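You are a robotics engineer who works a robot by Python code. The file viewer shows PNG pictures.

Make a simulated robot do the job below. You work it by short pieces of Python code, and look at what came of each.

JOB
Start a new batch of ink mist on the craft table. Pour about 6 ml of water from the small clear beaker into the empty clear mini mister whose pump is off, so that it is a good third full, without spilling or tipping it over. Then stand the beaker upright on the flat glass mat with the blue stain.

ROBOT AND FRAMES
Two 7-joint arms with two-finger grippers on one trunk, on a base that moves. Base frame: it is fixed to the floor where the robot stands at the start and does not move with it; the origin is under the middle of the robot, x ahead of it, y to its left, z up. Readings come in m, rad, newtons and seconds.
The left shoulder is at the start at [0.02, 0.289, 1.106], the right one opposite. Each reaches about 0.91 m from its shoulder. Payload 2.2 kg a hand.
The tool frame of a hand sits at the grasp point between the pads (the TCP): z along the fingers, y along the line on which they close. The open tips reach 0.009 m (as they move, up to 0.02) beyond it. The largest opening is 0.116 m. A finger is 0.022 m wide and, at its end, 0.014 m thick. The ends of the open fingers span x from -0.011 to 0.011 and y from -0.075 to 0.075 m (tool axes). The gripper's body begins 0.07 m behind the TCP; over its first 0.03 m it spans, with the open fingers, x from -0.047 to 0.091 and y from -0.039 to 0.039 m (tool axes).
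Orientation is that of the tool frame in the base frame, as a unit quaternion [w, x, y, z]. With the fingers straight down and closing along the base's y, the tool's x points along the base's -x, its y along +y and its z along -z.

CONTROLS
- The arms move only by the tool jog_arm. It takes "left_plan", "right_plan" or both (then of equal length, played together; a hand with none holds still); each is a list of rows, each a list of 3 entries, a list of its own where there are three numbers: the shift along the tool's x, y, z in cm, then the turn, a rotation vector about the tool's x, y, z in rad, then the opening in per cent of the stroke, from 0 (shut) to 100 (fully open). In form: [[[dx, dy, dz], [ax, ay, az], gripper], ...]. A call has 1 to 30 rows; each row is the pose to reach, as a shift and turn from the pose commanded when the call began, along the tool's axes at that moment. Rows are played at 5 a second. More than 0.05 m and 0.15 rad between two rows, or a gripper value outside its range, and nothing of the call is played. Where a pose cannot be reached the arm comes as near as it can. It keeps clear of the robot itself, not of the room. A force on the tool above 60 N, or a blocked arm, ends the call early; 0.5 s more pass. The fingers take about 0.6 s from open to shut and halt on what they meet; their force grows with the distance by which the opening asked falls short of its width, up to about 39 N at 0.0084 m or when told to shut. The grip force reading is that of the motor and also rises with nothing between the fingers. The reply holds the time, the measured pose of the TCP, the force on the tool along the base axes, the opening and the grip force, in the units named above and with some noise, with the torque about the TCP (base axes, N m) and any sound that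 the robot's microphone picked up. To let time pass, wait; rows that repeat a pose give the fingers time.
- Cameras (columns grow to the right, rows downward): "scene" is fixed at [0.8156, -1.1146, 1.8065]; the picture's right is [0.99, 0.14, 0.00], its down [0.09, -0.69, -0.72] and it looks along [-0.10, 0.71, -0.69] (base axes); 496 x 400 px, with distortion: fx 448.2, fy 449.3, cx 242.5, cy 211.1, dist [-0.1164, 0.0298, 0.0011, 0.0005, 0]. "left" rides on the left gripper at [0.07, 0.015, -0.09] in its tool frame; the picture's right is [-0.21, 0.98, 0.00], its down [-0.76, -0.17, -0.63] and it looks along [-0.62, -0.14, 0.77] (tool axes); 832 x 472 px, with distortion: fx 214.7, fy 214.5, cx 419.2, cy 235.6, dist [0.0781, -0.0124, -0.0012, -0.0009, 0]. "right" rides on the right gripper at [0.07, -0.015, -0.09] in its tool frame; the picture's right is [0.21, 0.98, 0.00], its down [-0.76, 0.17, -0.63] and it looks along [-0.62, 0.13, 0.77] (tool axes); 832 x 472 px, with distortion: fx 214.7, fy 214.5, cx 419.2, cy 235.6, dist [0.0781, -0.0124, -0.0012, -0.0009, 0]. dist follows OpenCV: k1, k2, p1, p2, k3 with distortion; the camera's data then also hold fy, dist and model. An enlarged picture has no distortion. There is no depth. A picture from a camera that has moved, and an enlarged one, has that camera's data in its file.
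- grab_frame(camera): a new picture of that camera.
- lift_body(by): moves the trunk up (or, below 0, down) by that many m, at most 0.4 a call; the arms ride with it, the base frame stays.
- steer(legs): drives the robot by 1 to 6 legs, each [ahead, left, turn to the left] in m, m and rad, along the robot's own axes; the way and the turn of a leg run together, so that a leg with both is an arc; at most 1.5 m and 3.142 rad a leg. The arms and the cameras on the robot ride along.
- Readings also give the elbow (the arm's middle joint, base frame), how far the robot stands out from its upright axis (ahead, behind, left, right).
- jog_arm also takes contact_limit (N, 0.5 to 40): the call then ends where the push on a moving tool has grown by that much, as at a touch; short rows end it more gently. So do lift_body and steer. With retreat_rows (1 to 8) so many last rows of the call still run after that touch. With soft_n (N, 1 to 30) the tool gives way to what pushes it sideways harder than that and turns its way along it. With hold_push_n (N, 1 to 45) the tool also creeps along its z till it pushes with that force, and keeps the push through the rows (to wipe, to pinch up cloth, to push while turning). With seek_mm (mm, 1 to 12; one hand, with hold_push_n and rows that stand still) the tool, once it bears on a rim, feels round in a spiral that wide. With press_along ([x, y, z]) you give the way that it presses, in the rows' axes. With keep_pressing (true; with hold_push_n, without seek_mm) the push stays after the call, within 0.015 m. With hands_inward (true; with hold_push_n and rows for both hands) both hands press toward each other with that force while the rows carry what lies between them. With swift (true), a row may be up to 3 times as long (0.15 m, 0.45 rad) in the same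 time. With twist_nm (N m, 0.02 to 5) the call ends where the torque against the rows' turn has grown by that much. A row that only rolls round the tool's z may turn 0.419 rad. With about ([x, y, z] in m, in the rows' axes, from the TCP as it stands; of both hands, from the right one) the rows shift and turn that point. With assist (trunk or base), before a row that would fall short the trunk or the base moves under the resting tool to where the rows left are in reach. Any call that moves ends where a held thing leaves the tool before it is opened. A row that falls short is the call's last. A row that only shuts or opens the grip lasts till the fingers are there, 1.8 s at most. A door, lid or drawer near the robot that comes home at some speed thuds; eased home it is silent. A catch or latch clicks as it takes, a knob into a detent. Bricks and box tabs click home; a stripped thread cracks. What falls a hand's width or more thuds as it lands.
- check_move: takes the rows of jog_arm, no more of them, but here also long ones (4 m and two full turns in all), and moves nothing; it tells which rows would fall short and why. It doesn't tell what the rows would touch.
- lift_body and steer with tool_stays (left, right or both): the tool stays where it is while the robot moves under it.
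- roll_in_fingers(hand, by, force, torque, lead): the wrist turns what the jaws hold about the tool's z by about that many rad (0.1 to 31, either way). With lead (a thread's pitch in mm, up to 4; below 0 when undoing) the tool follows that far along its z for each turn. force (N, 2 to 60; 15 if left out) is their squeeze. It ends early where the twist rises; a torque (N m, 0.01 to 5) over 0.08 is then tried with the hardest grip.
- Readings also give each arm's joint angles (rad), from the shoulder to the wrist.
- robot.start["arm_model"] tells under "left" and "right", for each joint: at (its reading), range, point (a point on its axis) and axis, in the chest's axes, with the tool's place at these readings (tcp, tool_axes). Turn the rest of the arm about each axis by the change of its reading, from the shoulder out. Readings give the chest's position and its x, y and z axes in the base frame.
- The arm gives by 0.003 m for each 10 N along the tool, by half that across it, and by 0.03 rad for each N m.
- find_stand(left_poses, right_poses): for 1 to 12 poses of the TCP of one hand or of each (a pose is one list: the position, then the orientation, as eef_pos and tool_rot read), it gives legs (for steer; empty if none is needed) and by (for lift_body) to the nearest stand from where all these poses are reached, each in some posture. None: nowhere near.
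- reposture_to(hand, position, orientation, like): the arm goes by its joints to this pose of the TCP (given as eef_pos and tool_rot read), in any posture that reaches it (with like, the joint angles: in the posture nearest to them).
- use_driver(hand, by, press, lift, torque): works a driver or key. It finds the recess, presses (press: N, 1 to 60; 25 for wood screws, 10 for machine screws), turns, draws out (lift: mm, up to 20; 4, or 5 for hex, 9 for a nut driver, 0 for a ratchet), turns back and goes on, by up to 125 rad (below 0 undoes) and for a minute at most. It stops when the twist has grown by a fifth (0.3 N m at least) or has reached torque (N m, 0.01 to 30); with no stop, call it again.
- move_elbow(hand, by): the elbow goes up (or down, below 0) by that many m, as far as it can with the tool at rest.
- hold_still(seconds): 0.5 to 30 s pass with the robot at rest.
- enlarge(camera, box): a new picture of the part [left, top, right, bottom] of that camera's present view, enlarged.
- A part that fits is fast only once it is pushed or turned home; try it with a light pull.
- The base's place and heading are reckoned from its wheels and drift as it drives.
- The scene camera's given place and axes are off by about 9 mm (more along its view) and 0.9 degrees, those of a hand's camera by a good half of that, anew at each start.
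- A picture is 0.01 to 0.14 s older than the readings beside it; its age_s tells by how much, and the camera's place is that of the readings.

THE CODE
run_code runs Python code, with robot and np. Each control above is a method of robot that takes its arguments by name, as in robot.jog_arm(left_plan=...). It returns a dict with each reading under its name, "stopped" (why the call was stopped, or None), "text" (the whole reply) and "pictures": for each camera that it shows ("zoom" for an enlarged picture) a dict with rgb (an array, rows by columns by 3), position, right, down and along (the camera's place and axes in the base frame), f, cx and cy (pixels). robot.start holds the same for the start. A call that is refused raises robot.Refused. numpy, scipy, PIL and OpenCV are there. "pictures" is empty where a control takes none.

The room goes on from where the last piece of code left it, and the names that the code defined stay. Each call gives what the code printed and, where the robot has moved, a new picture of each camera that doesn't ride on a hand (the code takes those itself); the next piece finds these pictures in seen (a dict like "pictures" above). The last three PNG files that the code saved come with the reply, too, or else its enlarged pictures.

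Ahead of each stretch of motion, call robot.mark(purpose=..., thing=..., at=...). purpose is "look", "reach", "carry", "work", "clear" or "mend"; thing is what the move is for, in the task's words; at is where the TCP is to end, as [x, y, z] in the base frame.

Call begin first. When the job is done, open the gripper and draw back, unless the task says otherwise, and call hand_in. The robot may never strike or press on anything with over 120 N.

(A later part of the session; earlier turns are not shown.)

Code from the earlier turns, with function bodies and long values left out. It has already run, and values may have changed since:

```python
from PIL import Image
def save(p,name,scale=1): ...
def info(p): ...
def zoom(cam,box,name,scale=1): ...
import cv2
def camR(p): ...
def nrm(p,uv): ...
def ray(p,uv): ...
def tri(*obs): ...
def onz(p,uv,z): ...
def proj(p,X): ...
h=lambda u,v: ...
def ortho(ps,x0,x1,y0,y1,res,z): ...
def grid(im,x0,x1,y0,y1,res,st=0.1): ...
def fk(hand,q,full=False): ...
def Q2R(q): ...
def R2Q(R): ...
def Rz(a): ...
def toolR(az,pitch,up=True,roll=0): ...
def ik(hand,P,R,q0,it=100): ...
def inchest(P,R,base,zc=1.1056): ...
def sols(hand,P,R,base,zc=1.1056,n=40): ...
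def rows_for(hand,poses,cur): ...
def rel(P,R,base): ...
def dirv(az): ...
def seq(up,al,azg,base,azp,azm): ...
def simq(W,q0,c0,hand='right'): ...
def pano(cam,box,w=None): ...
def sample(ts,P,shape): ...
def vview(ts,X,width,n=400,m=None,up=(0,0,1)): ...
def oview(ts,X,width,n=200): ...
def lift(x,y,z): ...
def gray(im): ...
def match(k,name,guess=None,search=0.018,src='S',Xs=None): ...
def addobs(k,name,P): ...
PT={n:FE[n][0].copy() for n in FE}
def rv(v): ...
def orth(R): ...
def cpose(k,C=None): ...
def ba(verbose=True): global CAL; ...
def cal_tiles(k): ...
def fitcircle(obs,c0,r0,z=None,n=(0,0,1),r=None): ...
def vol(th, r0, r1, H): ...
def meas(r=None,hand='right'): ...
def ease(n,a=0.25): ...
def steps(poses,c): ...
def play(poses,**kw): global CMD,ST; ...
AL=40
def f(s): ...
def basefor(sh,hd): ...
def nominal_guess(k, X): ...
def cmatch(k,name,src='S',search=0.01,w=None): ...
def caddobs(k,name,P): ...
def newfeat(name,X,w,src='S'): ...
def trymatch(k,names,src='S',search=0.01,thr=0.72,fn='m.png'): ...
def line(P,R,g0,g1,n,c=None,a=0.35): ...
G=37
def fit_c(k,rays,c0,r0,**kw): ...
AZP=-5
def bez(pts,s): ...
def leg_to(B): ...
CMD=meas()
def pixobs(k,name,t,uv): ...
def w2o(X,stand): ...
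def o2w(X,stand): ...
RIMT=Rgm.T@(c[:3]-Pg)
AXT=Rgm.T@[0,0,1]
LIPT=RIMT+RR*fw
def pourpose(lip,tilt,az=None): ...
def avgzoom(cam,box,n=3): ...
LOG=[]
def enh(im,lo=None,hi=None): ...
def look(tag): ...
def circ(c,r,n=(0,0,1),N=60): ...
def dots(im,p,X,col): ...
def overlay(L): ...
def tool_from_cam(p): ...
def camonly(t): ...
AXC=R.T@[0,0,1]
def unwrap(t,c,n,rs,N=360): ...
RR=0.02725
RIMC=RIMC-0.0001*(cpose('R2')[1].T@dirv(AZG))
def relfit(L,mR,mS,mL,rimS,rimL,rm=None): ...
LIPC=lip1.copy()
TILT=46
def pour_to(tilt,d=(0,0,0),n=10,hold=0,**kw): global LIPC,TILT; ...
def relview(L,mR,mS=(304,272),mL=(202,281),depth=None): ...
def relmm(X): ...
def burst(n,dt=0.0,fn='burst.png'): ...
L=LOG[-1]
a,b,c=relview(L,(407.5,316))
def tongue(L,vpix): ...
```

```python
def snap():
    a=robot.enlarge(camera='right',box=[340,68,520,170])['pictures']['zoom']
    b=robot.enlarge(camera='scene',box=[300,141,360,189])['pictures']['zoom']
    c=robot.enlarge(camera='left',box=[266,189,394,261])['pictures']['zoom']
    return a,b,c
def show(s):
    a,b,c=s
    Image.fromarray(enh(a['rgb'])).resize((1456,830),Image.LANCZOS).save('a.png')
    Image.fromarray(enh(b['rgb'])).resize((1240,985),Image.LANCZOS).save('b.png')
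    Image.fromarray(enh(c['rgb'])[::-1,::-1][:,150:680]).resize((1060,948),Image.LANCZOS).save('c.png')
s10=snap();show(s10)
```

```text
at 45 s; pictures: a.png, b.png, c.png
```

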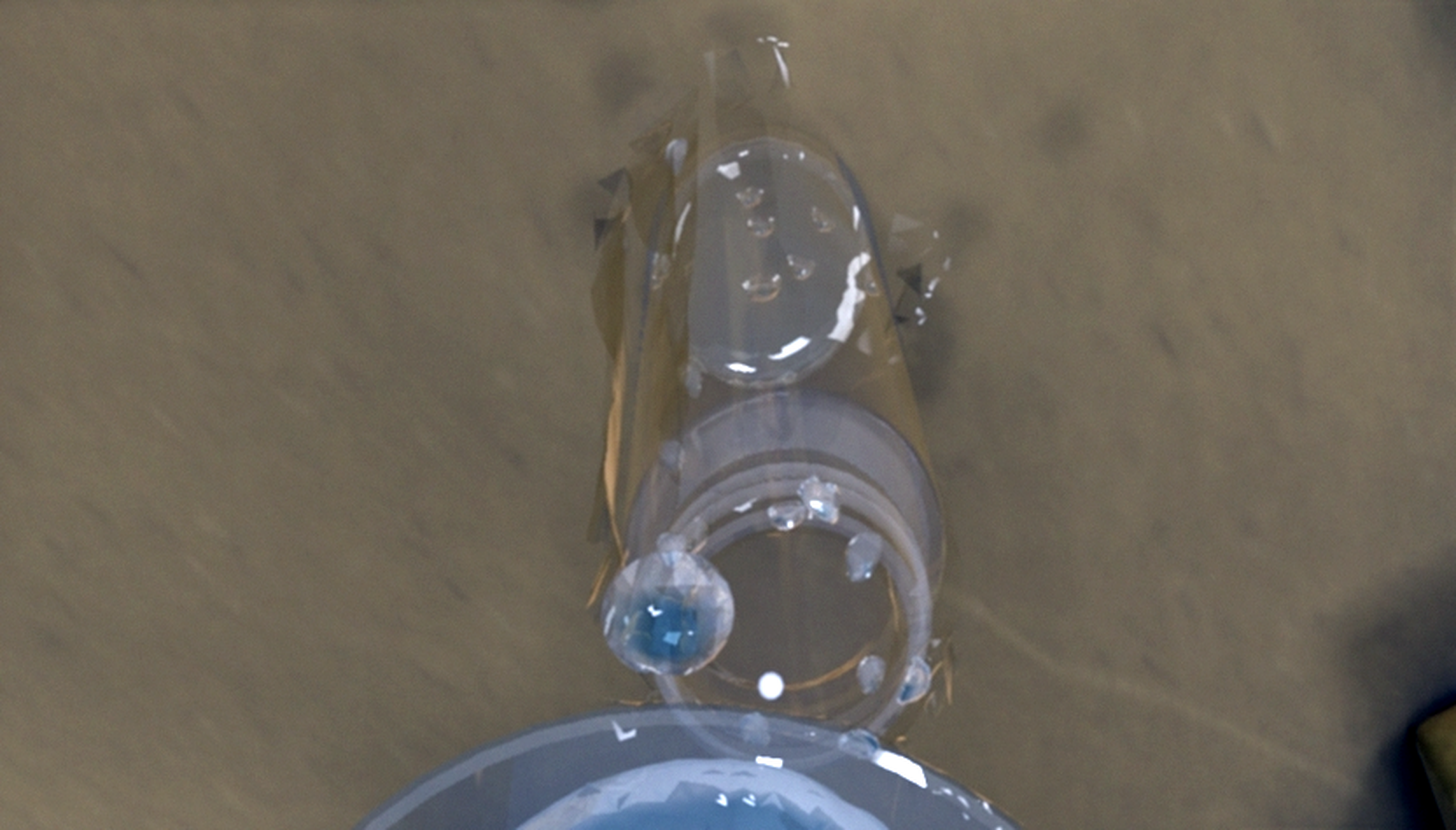

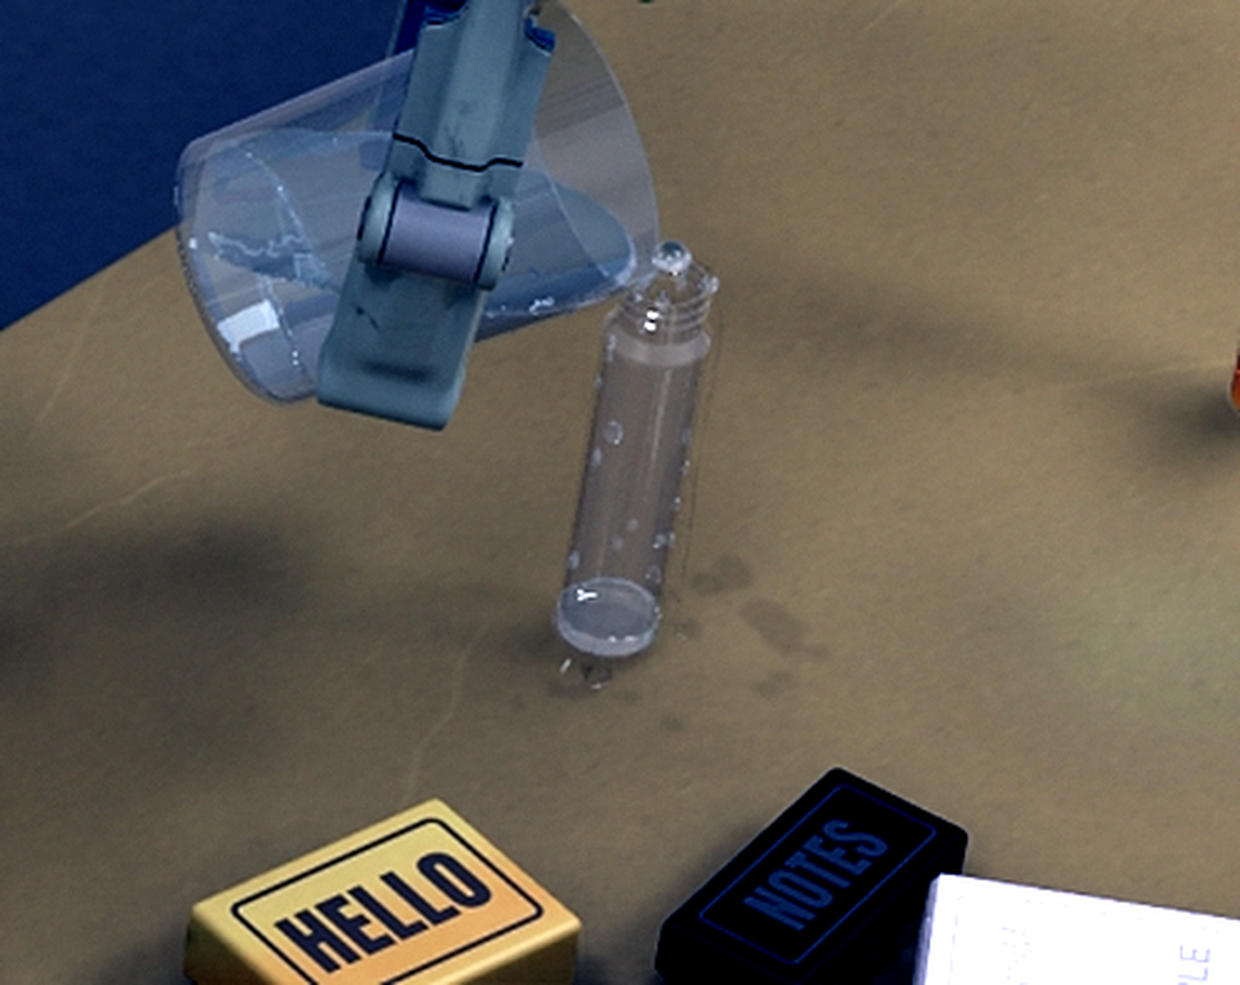

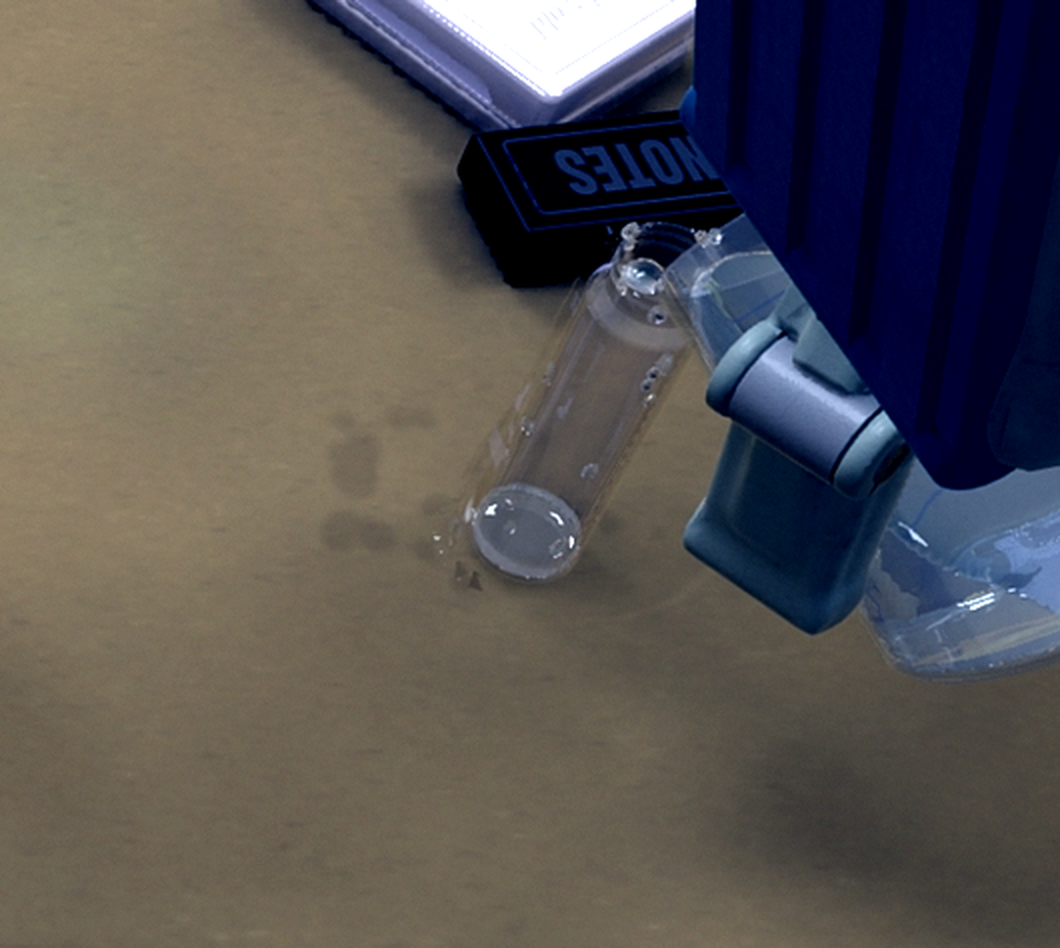

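```python
lip=relfit(LOG[-1],(395,316),(304,272),(202,281),[(281,235),(262,160),(215,55)],[(205,298),(218,242),(245,195)])
tongue(LOG[-1],420)
def creep(dt,d=(0,0,0),n=30):
    global LIPC,TILT
    l1=LIPC+Rz(AZP)@np.array(d)/1000
    poses=[pourpose(LIPC+(l1-LIPC)*s,TILT+dt*s) for s in np.linspace(0,1,n+1)[1:]]
    r=play(poses);LIPC=l1;TILT+=dt;return r
r=creep(0.3,(0,-0.3,0))
burst(4)
s11=snap()
def cmp(s0,s1):
    Image.fromarray(np.hstack([enh(s[1]['rgb'])[60:330,170:370] for s in (s0,s1)])).resize((1400,945),Image.LANCZOS).save('b.png')
    Image.fromarray(np.hstack([enh(s[0]['rgb'])[:,230:650] for s in (s0,s1)])).resize((1470,830),Image.LANCZOS).save('a.png')
cmp(s10,s11)
```

```text
depth [0.1206] nominal 0.10717294067653316 res mm [ 2.99 -3.76 -7.39  6.27  1.5  -0.4 ] lip rel [ 2.62  0.76 15.83] tilt 56.59
9 tilt 56.59 s mm 2.97 V 45.8 lip px [[420. 376.]]
stopped None t 51.4 pos [0.9093 0.2017 0.8483] err mm [ 0.4 -0.1  0.2] rot err deg [-0.16 -0.21  0.19]
 F [0.0, 0.0, -0.8] gap 0.0464 22.2 q [1.854, 0.18, 0.888, 1.196, 2.143, 1.229, 0.361] elbow [0.6206, 0.1386, 1.1877] chest [0.4582, 0.6049, 1.105]
at 53 s; pictures: scene, burst.png, b.png, a.png
```

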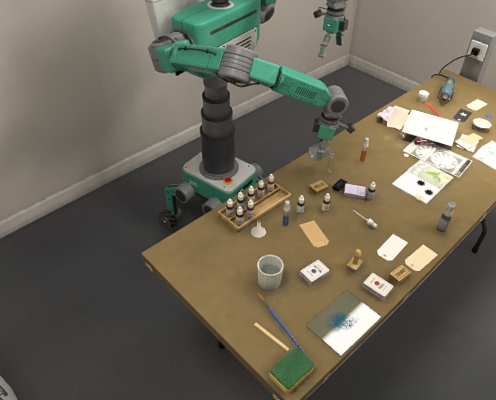

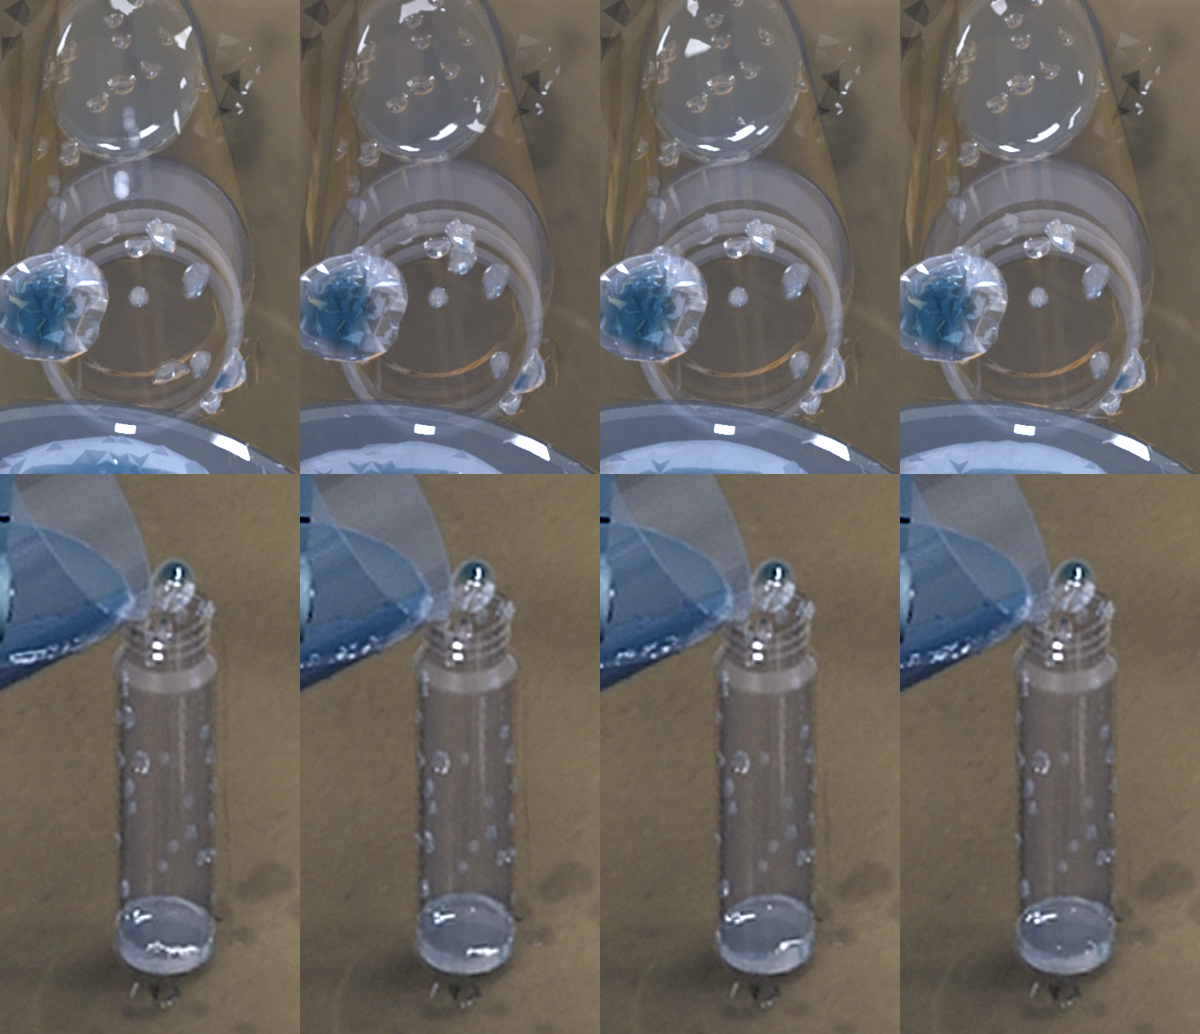

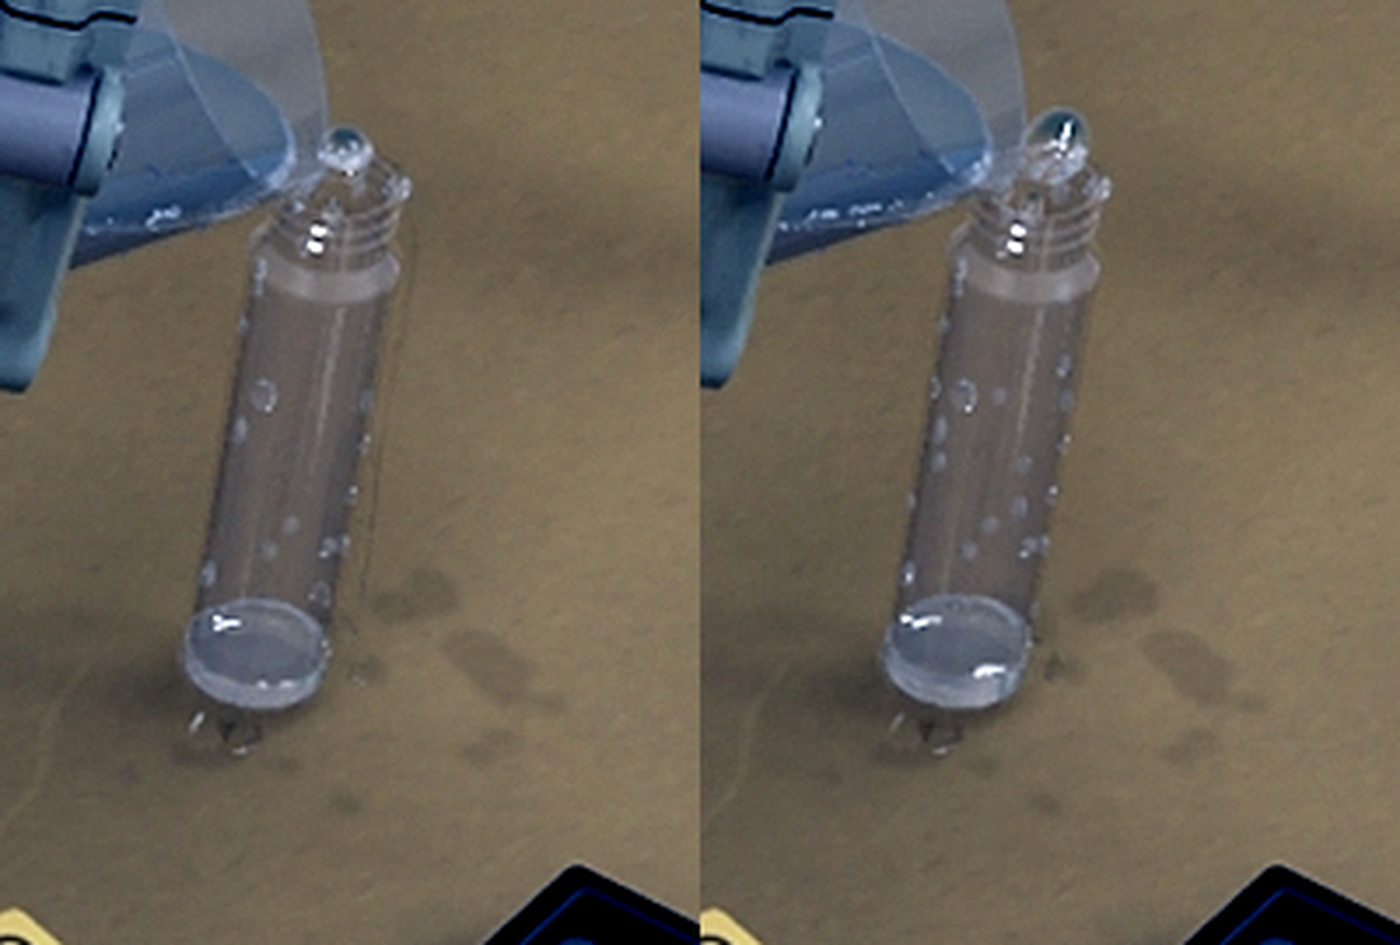

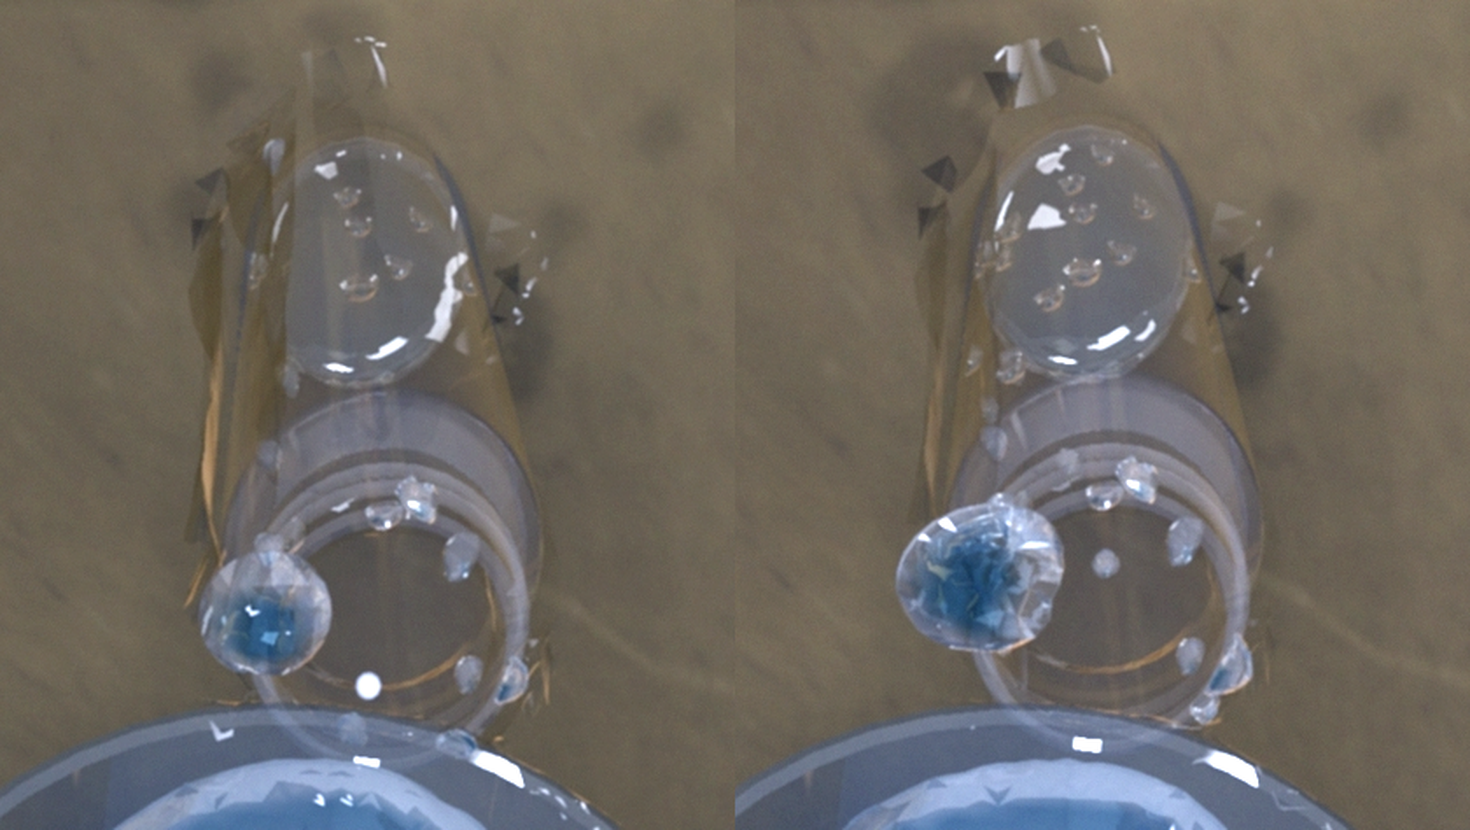

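```python
def relfit(L,mR,mS,mL,rimS,rimL):
    o,R=cpose('R'+L['tag']);M=PT['mouth'];vr=L['vr'];vs=L['vs'];dR=ray(vr,mR)[1];ax=R@AXC
    dn=np.array([0,0,-1.])+ax*ax[2];dn/=np.linalg.norm(dn)
    def res(x):
        c=M-dR*x+R@RIMC;out=[]
        for v,m,pts in ((vs[0],mS,rimS),(vs[1],mL,rimL)):
            uv=proj(v,circ(c,RR,ax,600))+np.array(m)-proj(v,M)[0]
            for q in pts: out.append(-cv2.pointPolygonTest(uv.astype(np.float32),(float(q[0]),float(q[1])),True)/8)
        return np.array(out)
    D=np.linalg.norm(M-o);xs=D+np.arange(-0.002,0.005,0.0001);x=xs[np.argmin([(res(x)**2).sum() for x in xs])]
    lip=-dR*x+R@RIMC+RR*dn
    print('depth diff',round((x-D)*1000,1),'res mm',np.round(res(x),2),'lip rel',np.round(Rz(AZP).T@lip*1000,2),'tilt',np.degrees(np.arccos(ax[2])).round(2))
    return lip
relfit(LOG[-1],(395,316),(304,272),(202,281),[(281,235),(262,160),(215,55)],[(205,298),(218,242),(245,195)])
vs,vr=look('12')
a_=robot.enlarge(camera='right',box=[300,135,560,283])['pictures']['zoom'];Image.fromarray(enh(a_['rgb'])).resize((1456,830),Image.LANCZOS).save('cmp.png')
```

```text
depth diff 1.0 res mm [-0.64 -0.66 -0.42 -0.18  0.92  0.79] lip rel [-2.13 -0.9   4.5 ] tilt 56.59
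tilt 56.29 az -4.4 lip rel mouth mm [-5.2 -1.   3.9]
at 57 s; pictures: side.png, top.png, cmp.png
```

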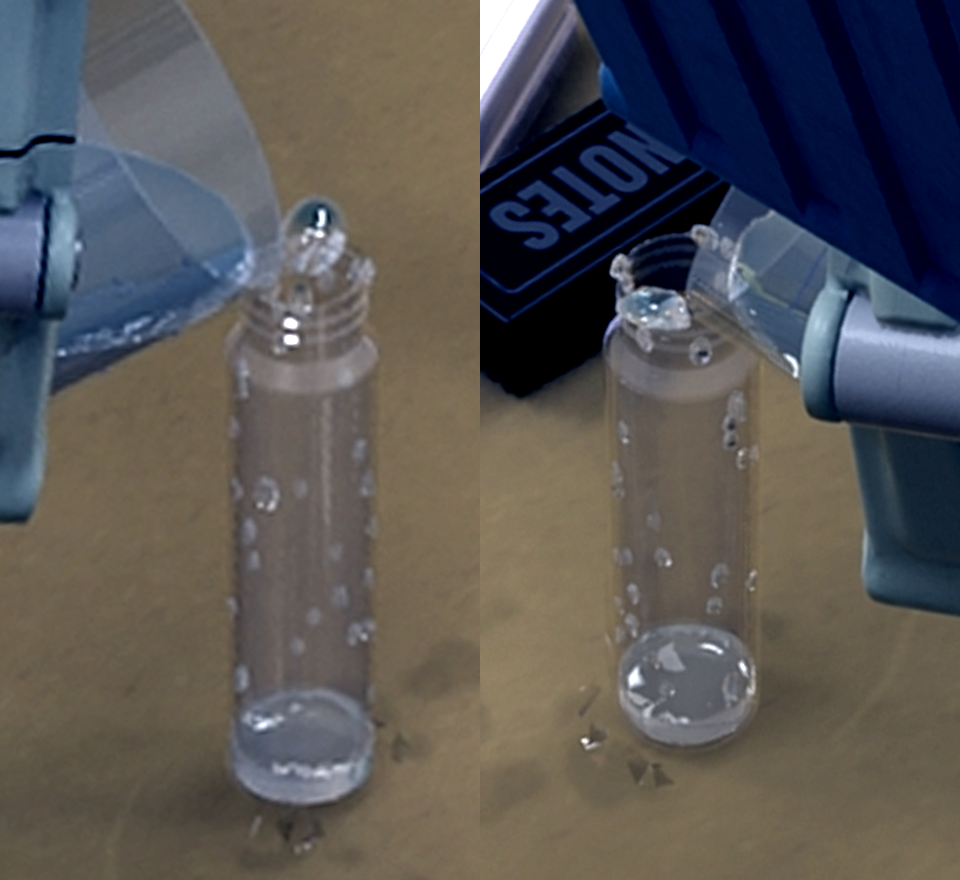

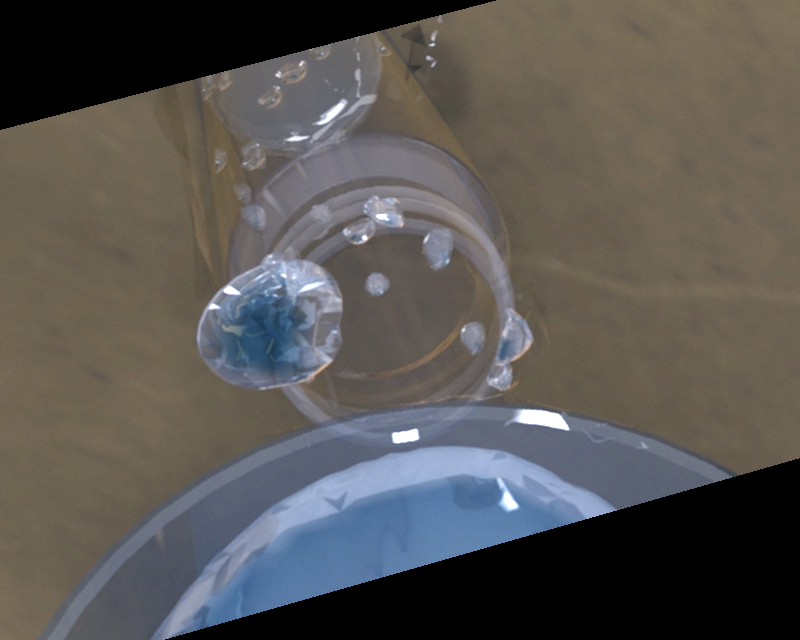

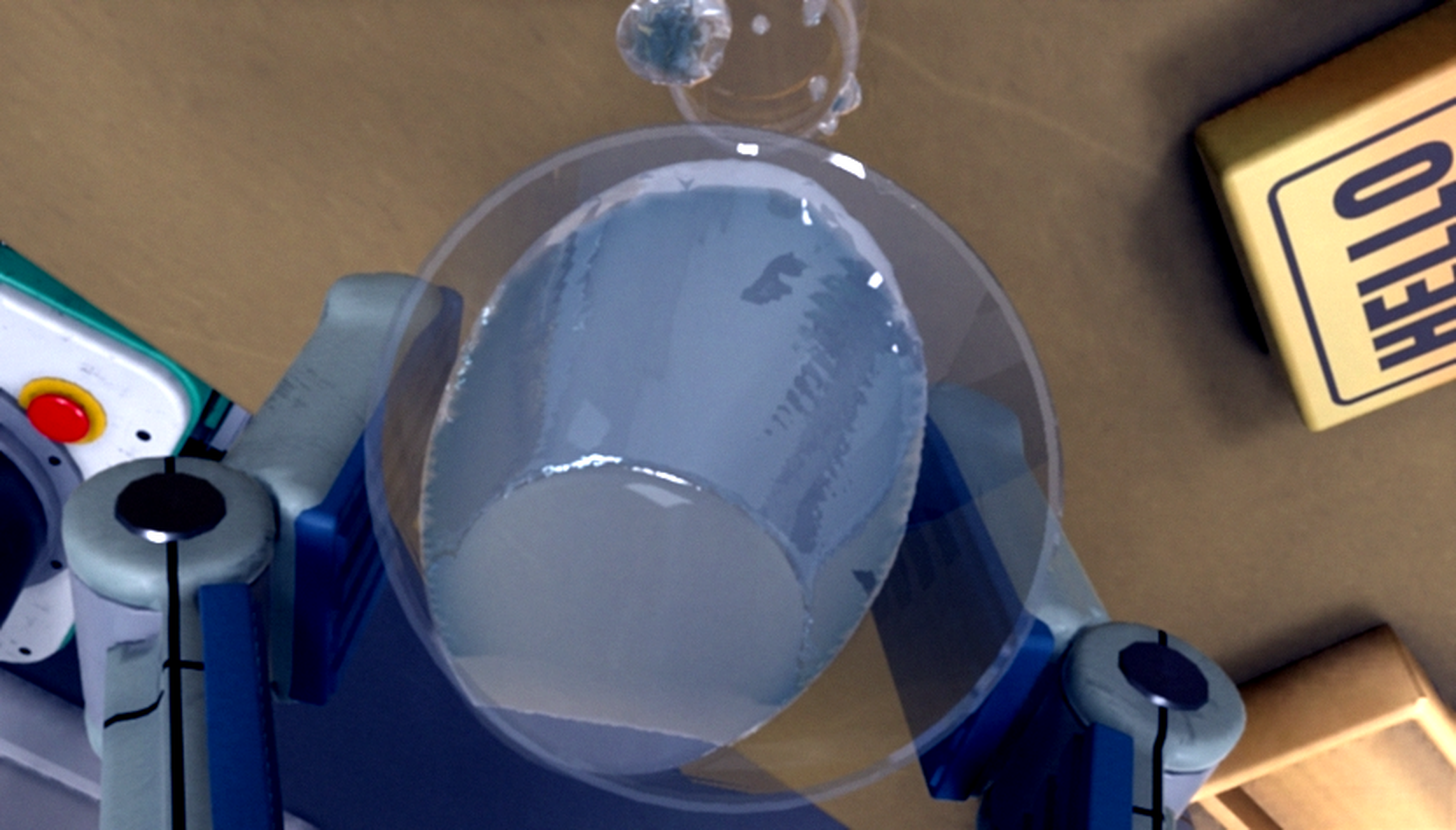

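```python
relfit(LOG[-1],(395,332),(304,272),(202,281),[(280,235),(262,150),(215,50)],[(207,280),(222,230),(245,185)])
tongue(LOG[-1],447)
SPIN=0.0
def pourpose(lip,tilt,az=None,spin=None):
    R=toolR(AZP if az is None else az,AL+tilt);c=np.array(lip)-R@(LIPT-RIMT)
    R=R@rv(AXT*np.radians(SPIN if spin is None else spin));return (c-R@RIMT,R,G)
n=20;s1=np.r_[ease(8,0.5),np.ones(n-8)];s2=np.r_[np.zeros(3),ease(n-3,0.5)]
l1=LIPC+Rz(AZP)@np.array([0,0.0005,0.0005])
poses=[pourpose(LIPC+(l1-LIPC)*a,TILT-2.5*a,spin=-8.5*b) for a,b in zip(s1,s2)]
print(robot.check_move(right_plan=rows_for('right',poses+[pourpose(l1,61,spin=-8.5)],CMD))['text'])
robot.mark(purpose='mend',thing='small clear beaker: centre its stream over the mini mister',at=poses[-1][0].tolist())
r=play(poses);LIPC=l1;TILT-=2.5;SPIN=-8.5
vs,vr=look('13');s13=snap()
Image.fromarray(np.hstack([enh(s[0]['rgb'])[:,230:700] for s in (s11,s13)])).resize((1645,830),Image.LANCZOS).save('a.png')
```

```text
depth diff 2.0 res mm [-0.75 -0.48 -0.53  0.02  0.63  0.78] lip rel [-2.25 -1.34  6.32] tilt 56.6
12 tilt 56.6 s mm 2.75 V 46.1 lip px [[432. 404.]]
every row is in reach
stopped None t 63.0 pos [0.9097 0.2024 0.8461] err mm [ 1.  -0.2 -0.8] rot err deg [ 0.01  0.08 -0.01]
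 F [0.6, -0.8, -0.4] gap 0.0464 22.3 q [1.895, 0.136, 0.826, 1.253, 2.08, 1.18, 0.545] elbow [0.6283, 0.1529, 1.2003] chest [0.4582, 0.6052, 1.105]
tilt 54.10 az -4.7 lip rel mouth mm [-4.5 -0.7  3.3]
at 65 s; pictures: scene, side.png, top.png, a.png
```

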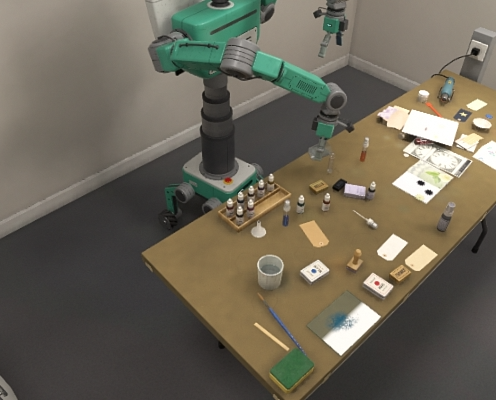

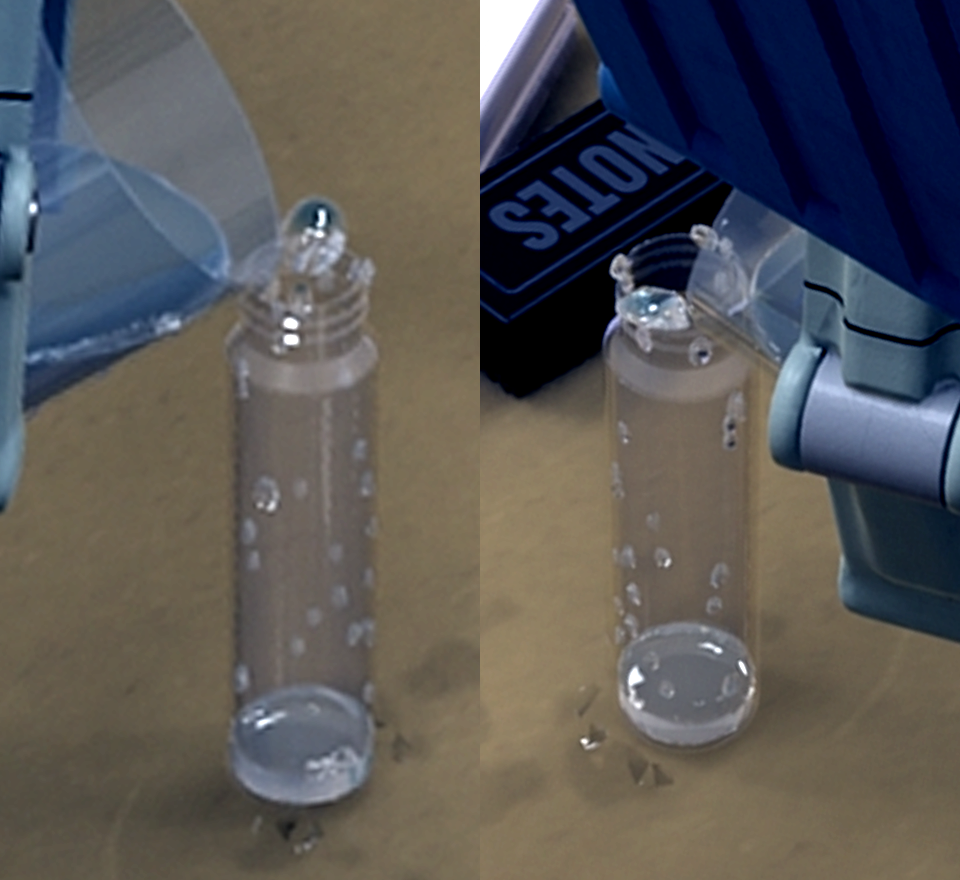

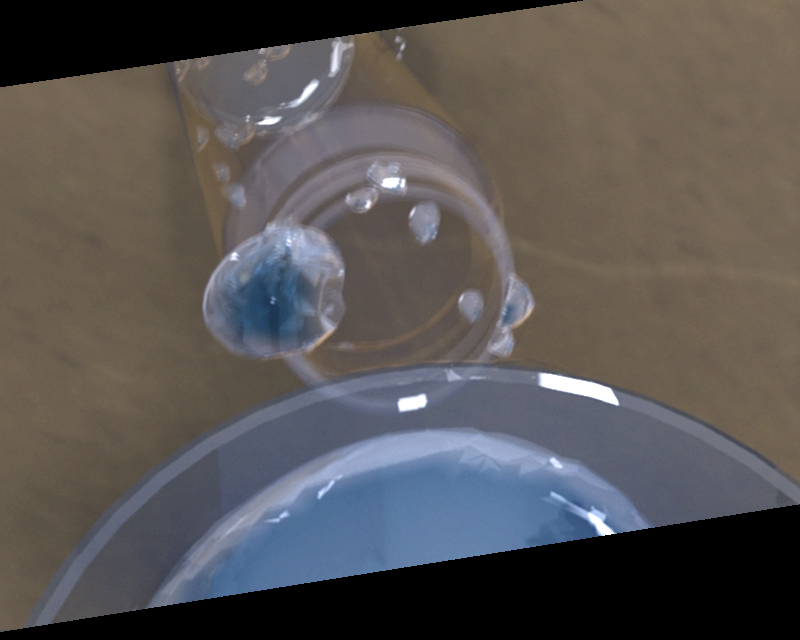

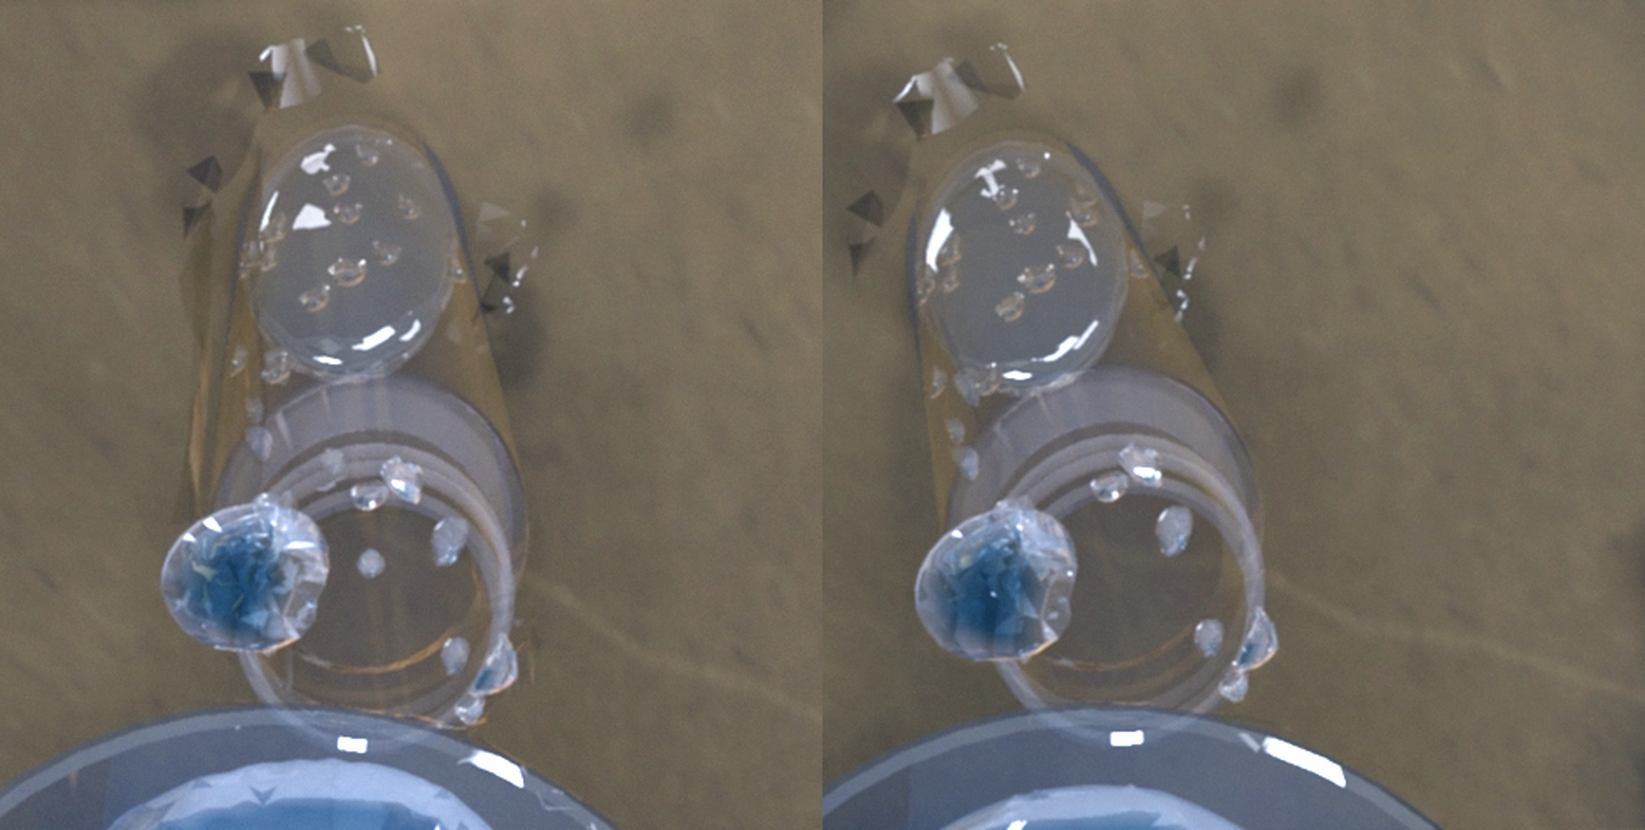

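```python
lip=relfit(LOG[-1],(392,300),(304,272),(202,281),[(279,235),(263,160),(215,50)],[(209,290),(222,240),(243,195)])
tongue(LOG[-1],428)
d=Rz(AZP).T@lip*1000
corr=np.clip(np.array([-2.4,-1.0,5.2])-d,-1,1);print(corr)
robot.mark(purpose='work',thing='pour water from the small clear beaker into the mini mister',at=pourpose(LIPC,59)[0].tolist())
def creep(dt,d=(0,0,0),n=30,prof=None):
    global LIPC,TILT
    l1=LIPC+Rz(AZP)@np.array(d)/1000;ss=np.linspace(0,1,n+1)[1:]
    if prof: ss=prof(ss)
    r=play([pourpose(LIPC+(l1-LIPC)*s,TILT+dt*s) for s in ss]);LIPC=l1;TILT+=dt;return r
r=creep(2.4,corr,prof=lambda s:1-(1-s)**3*(1+3*s))
burst(5)
s14=snap();cmp(s13,s14)
```

```text
depth diff 1.4 res mm [-0.86 -0.59  0.11 -0.45  0.38  0.83] lip rel [-2.23 -0.84  5.4 ] tilt 54.24
13 tilt 54.24 s mm 5.22 V 47.1 lip px [[422. 365.]]
[-0.1676 -0.1581 -0.204 ]
stopped None t 70.8 pos [0.9094 0.2018 0.8489] err mm [ 0.6 -0.6  0.5] rot err deg [-0.13 -0.23  0.1 ]
 F [0.2, 0.5, -1.2] gap 0.0464 22.6 q [1.885, 0.122, 0.831, 1.215, 2.1, 1.227, 0.52] elbow [0.6321, 0.1545, 1.2015] chest [0.4583, 0.6051, 1.105]
at 73 s; pictures: scene, burst.png, b.png, a.png
```

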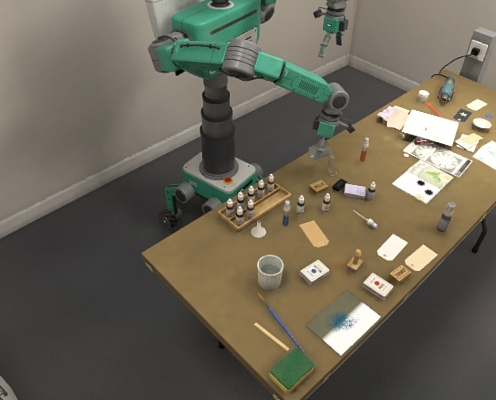

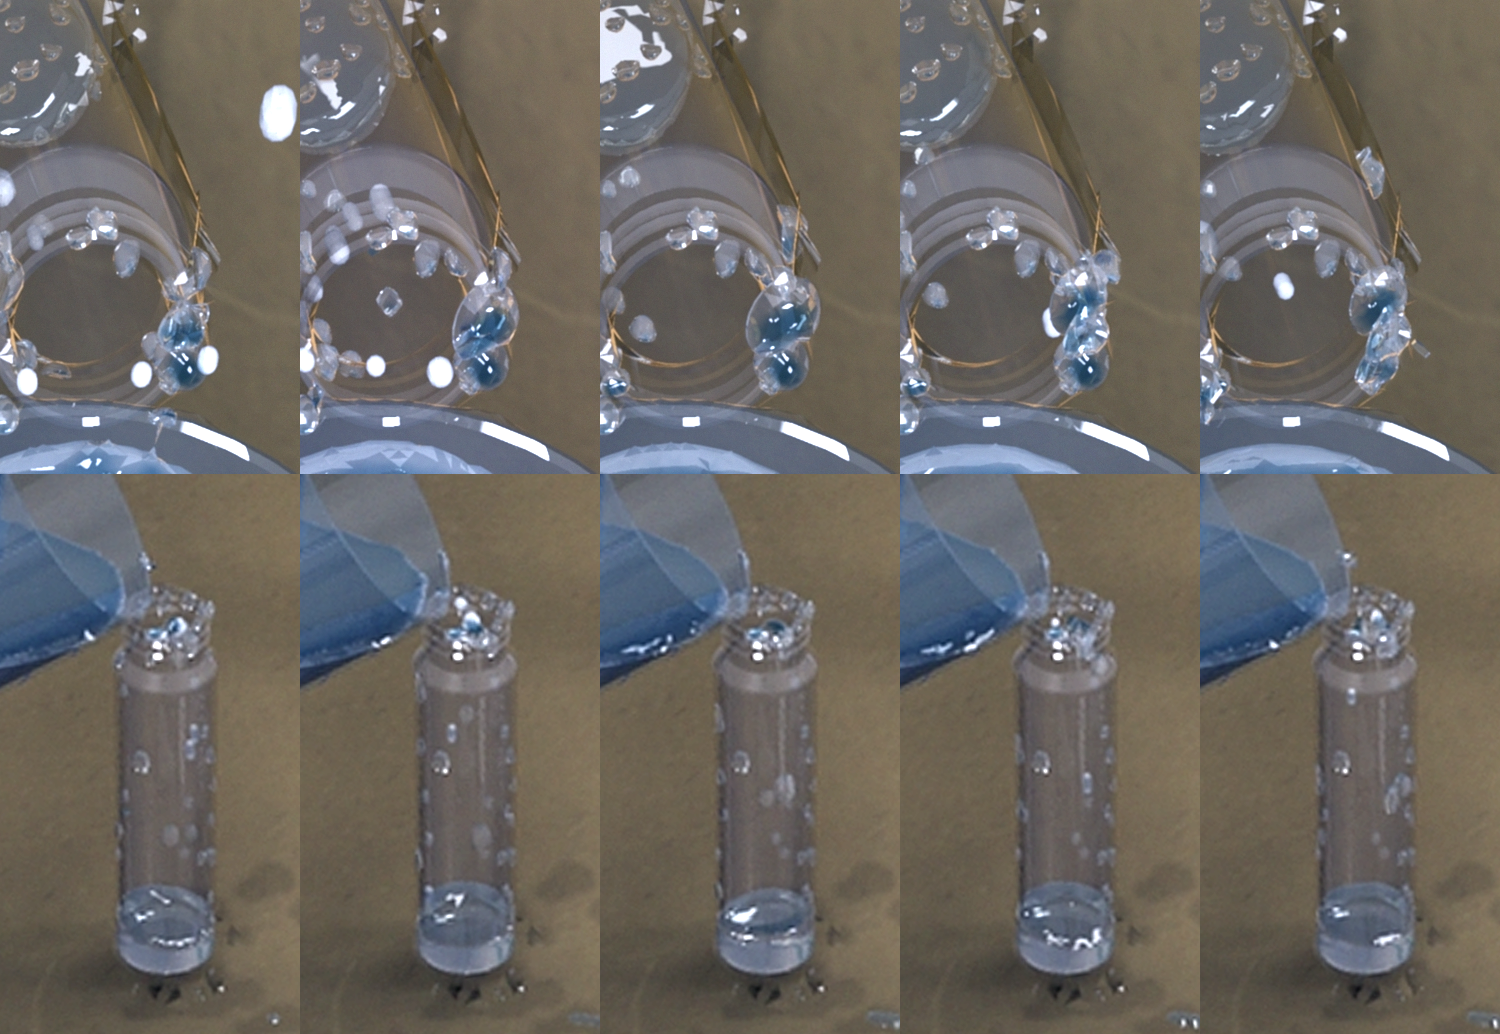

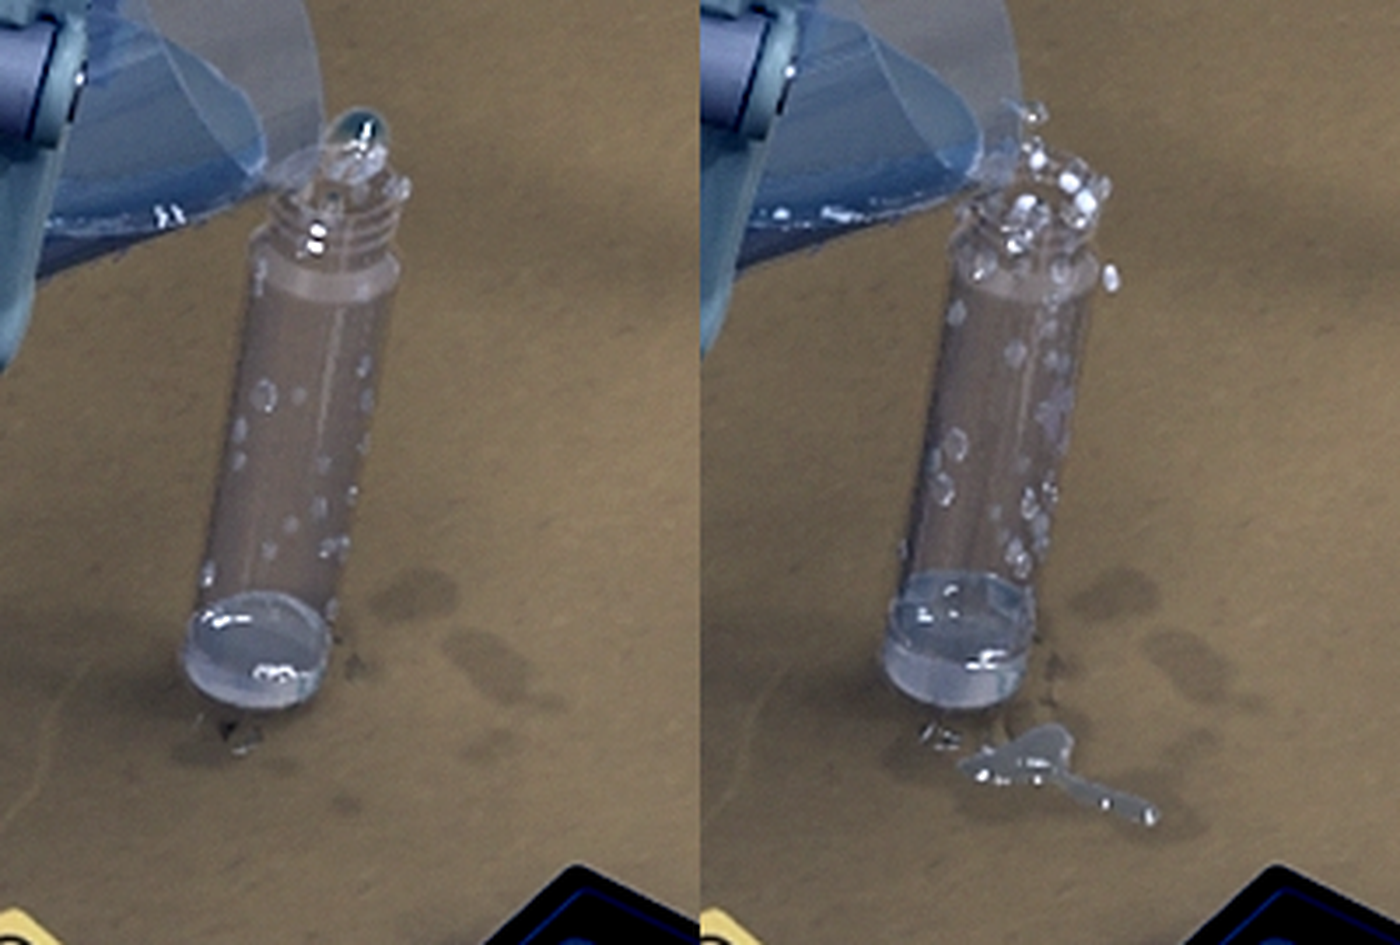

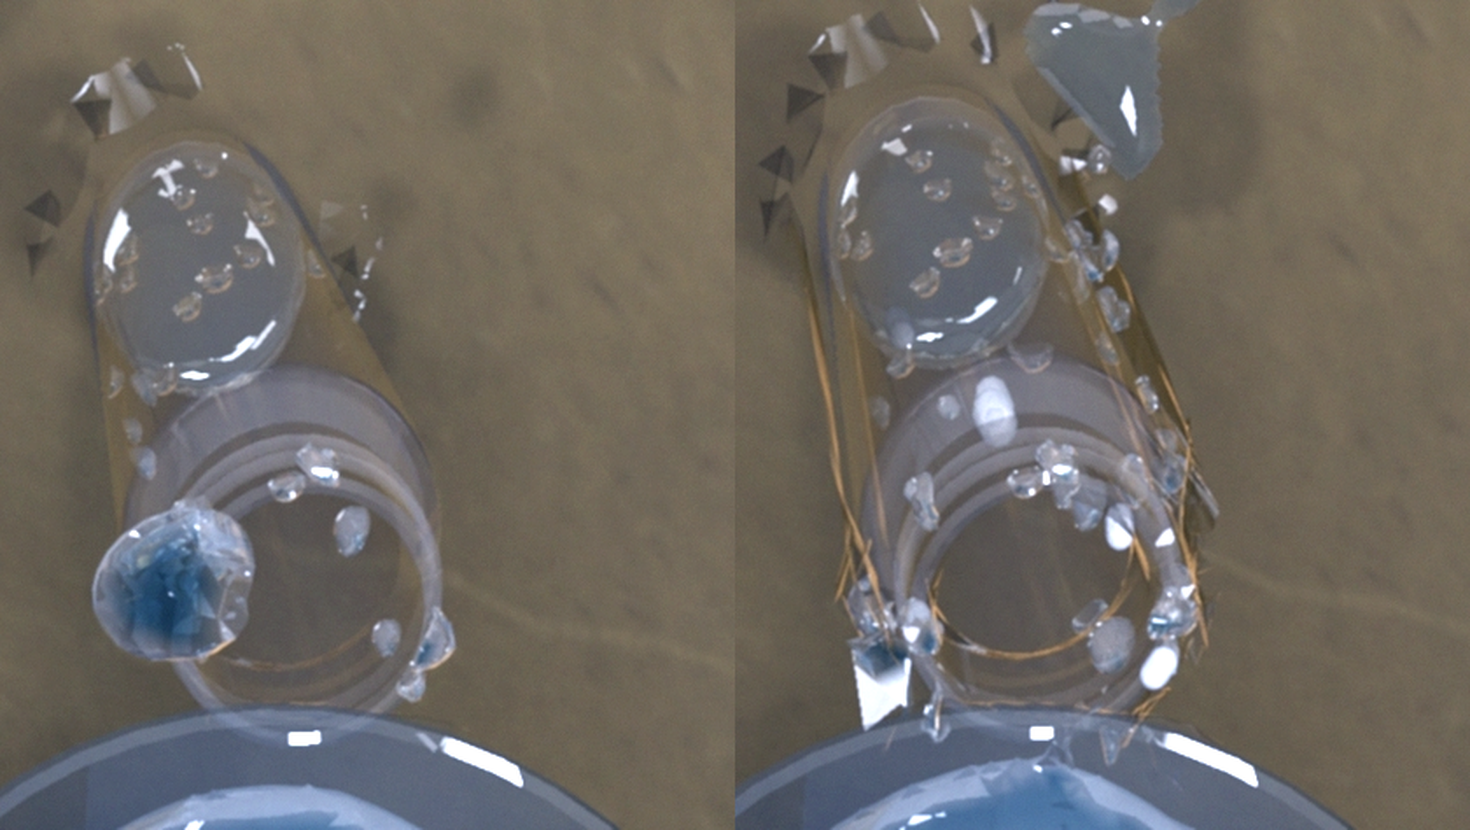

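```python
robot.mark(purpose='mend',thing='small clear beaker: stop the drip beside the mini mister',at=pourpose(LIPC,TILT-3)[0].tolist())
r=pour_to(TILT-3,(0,0,0.3),n=5)
s15=snap()
s16=(robot.enlarge(camera='right',box=[290,30,550,177])['pictures']['zoom'],)+snap()[1:]
show(s16)
```

```text
stopped None t 74.3 pos [0.9095 0.2026 0.8459] err mm [ 1.1  0.1 -0.6] rot err deg [-0.1   0.13  0.14]
 F [0.3, -0.3, -0.1] gap 0.0464 22.5 q [1.899, 0.14, 0.826, 1.264, 2.073, 1.169, 0.553] elbow [0.6271, 0.1514, 1.2026] chest [0.4583, 0.605, 1.105]
{"right joints allow a turn about the tool's z of": [2.793, -3.491]}
at 75 s; pictures: scene, a.png, b.png, c.png
```

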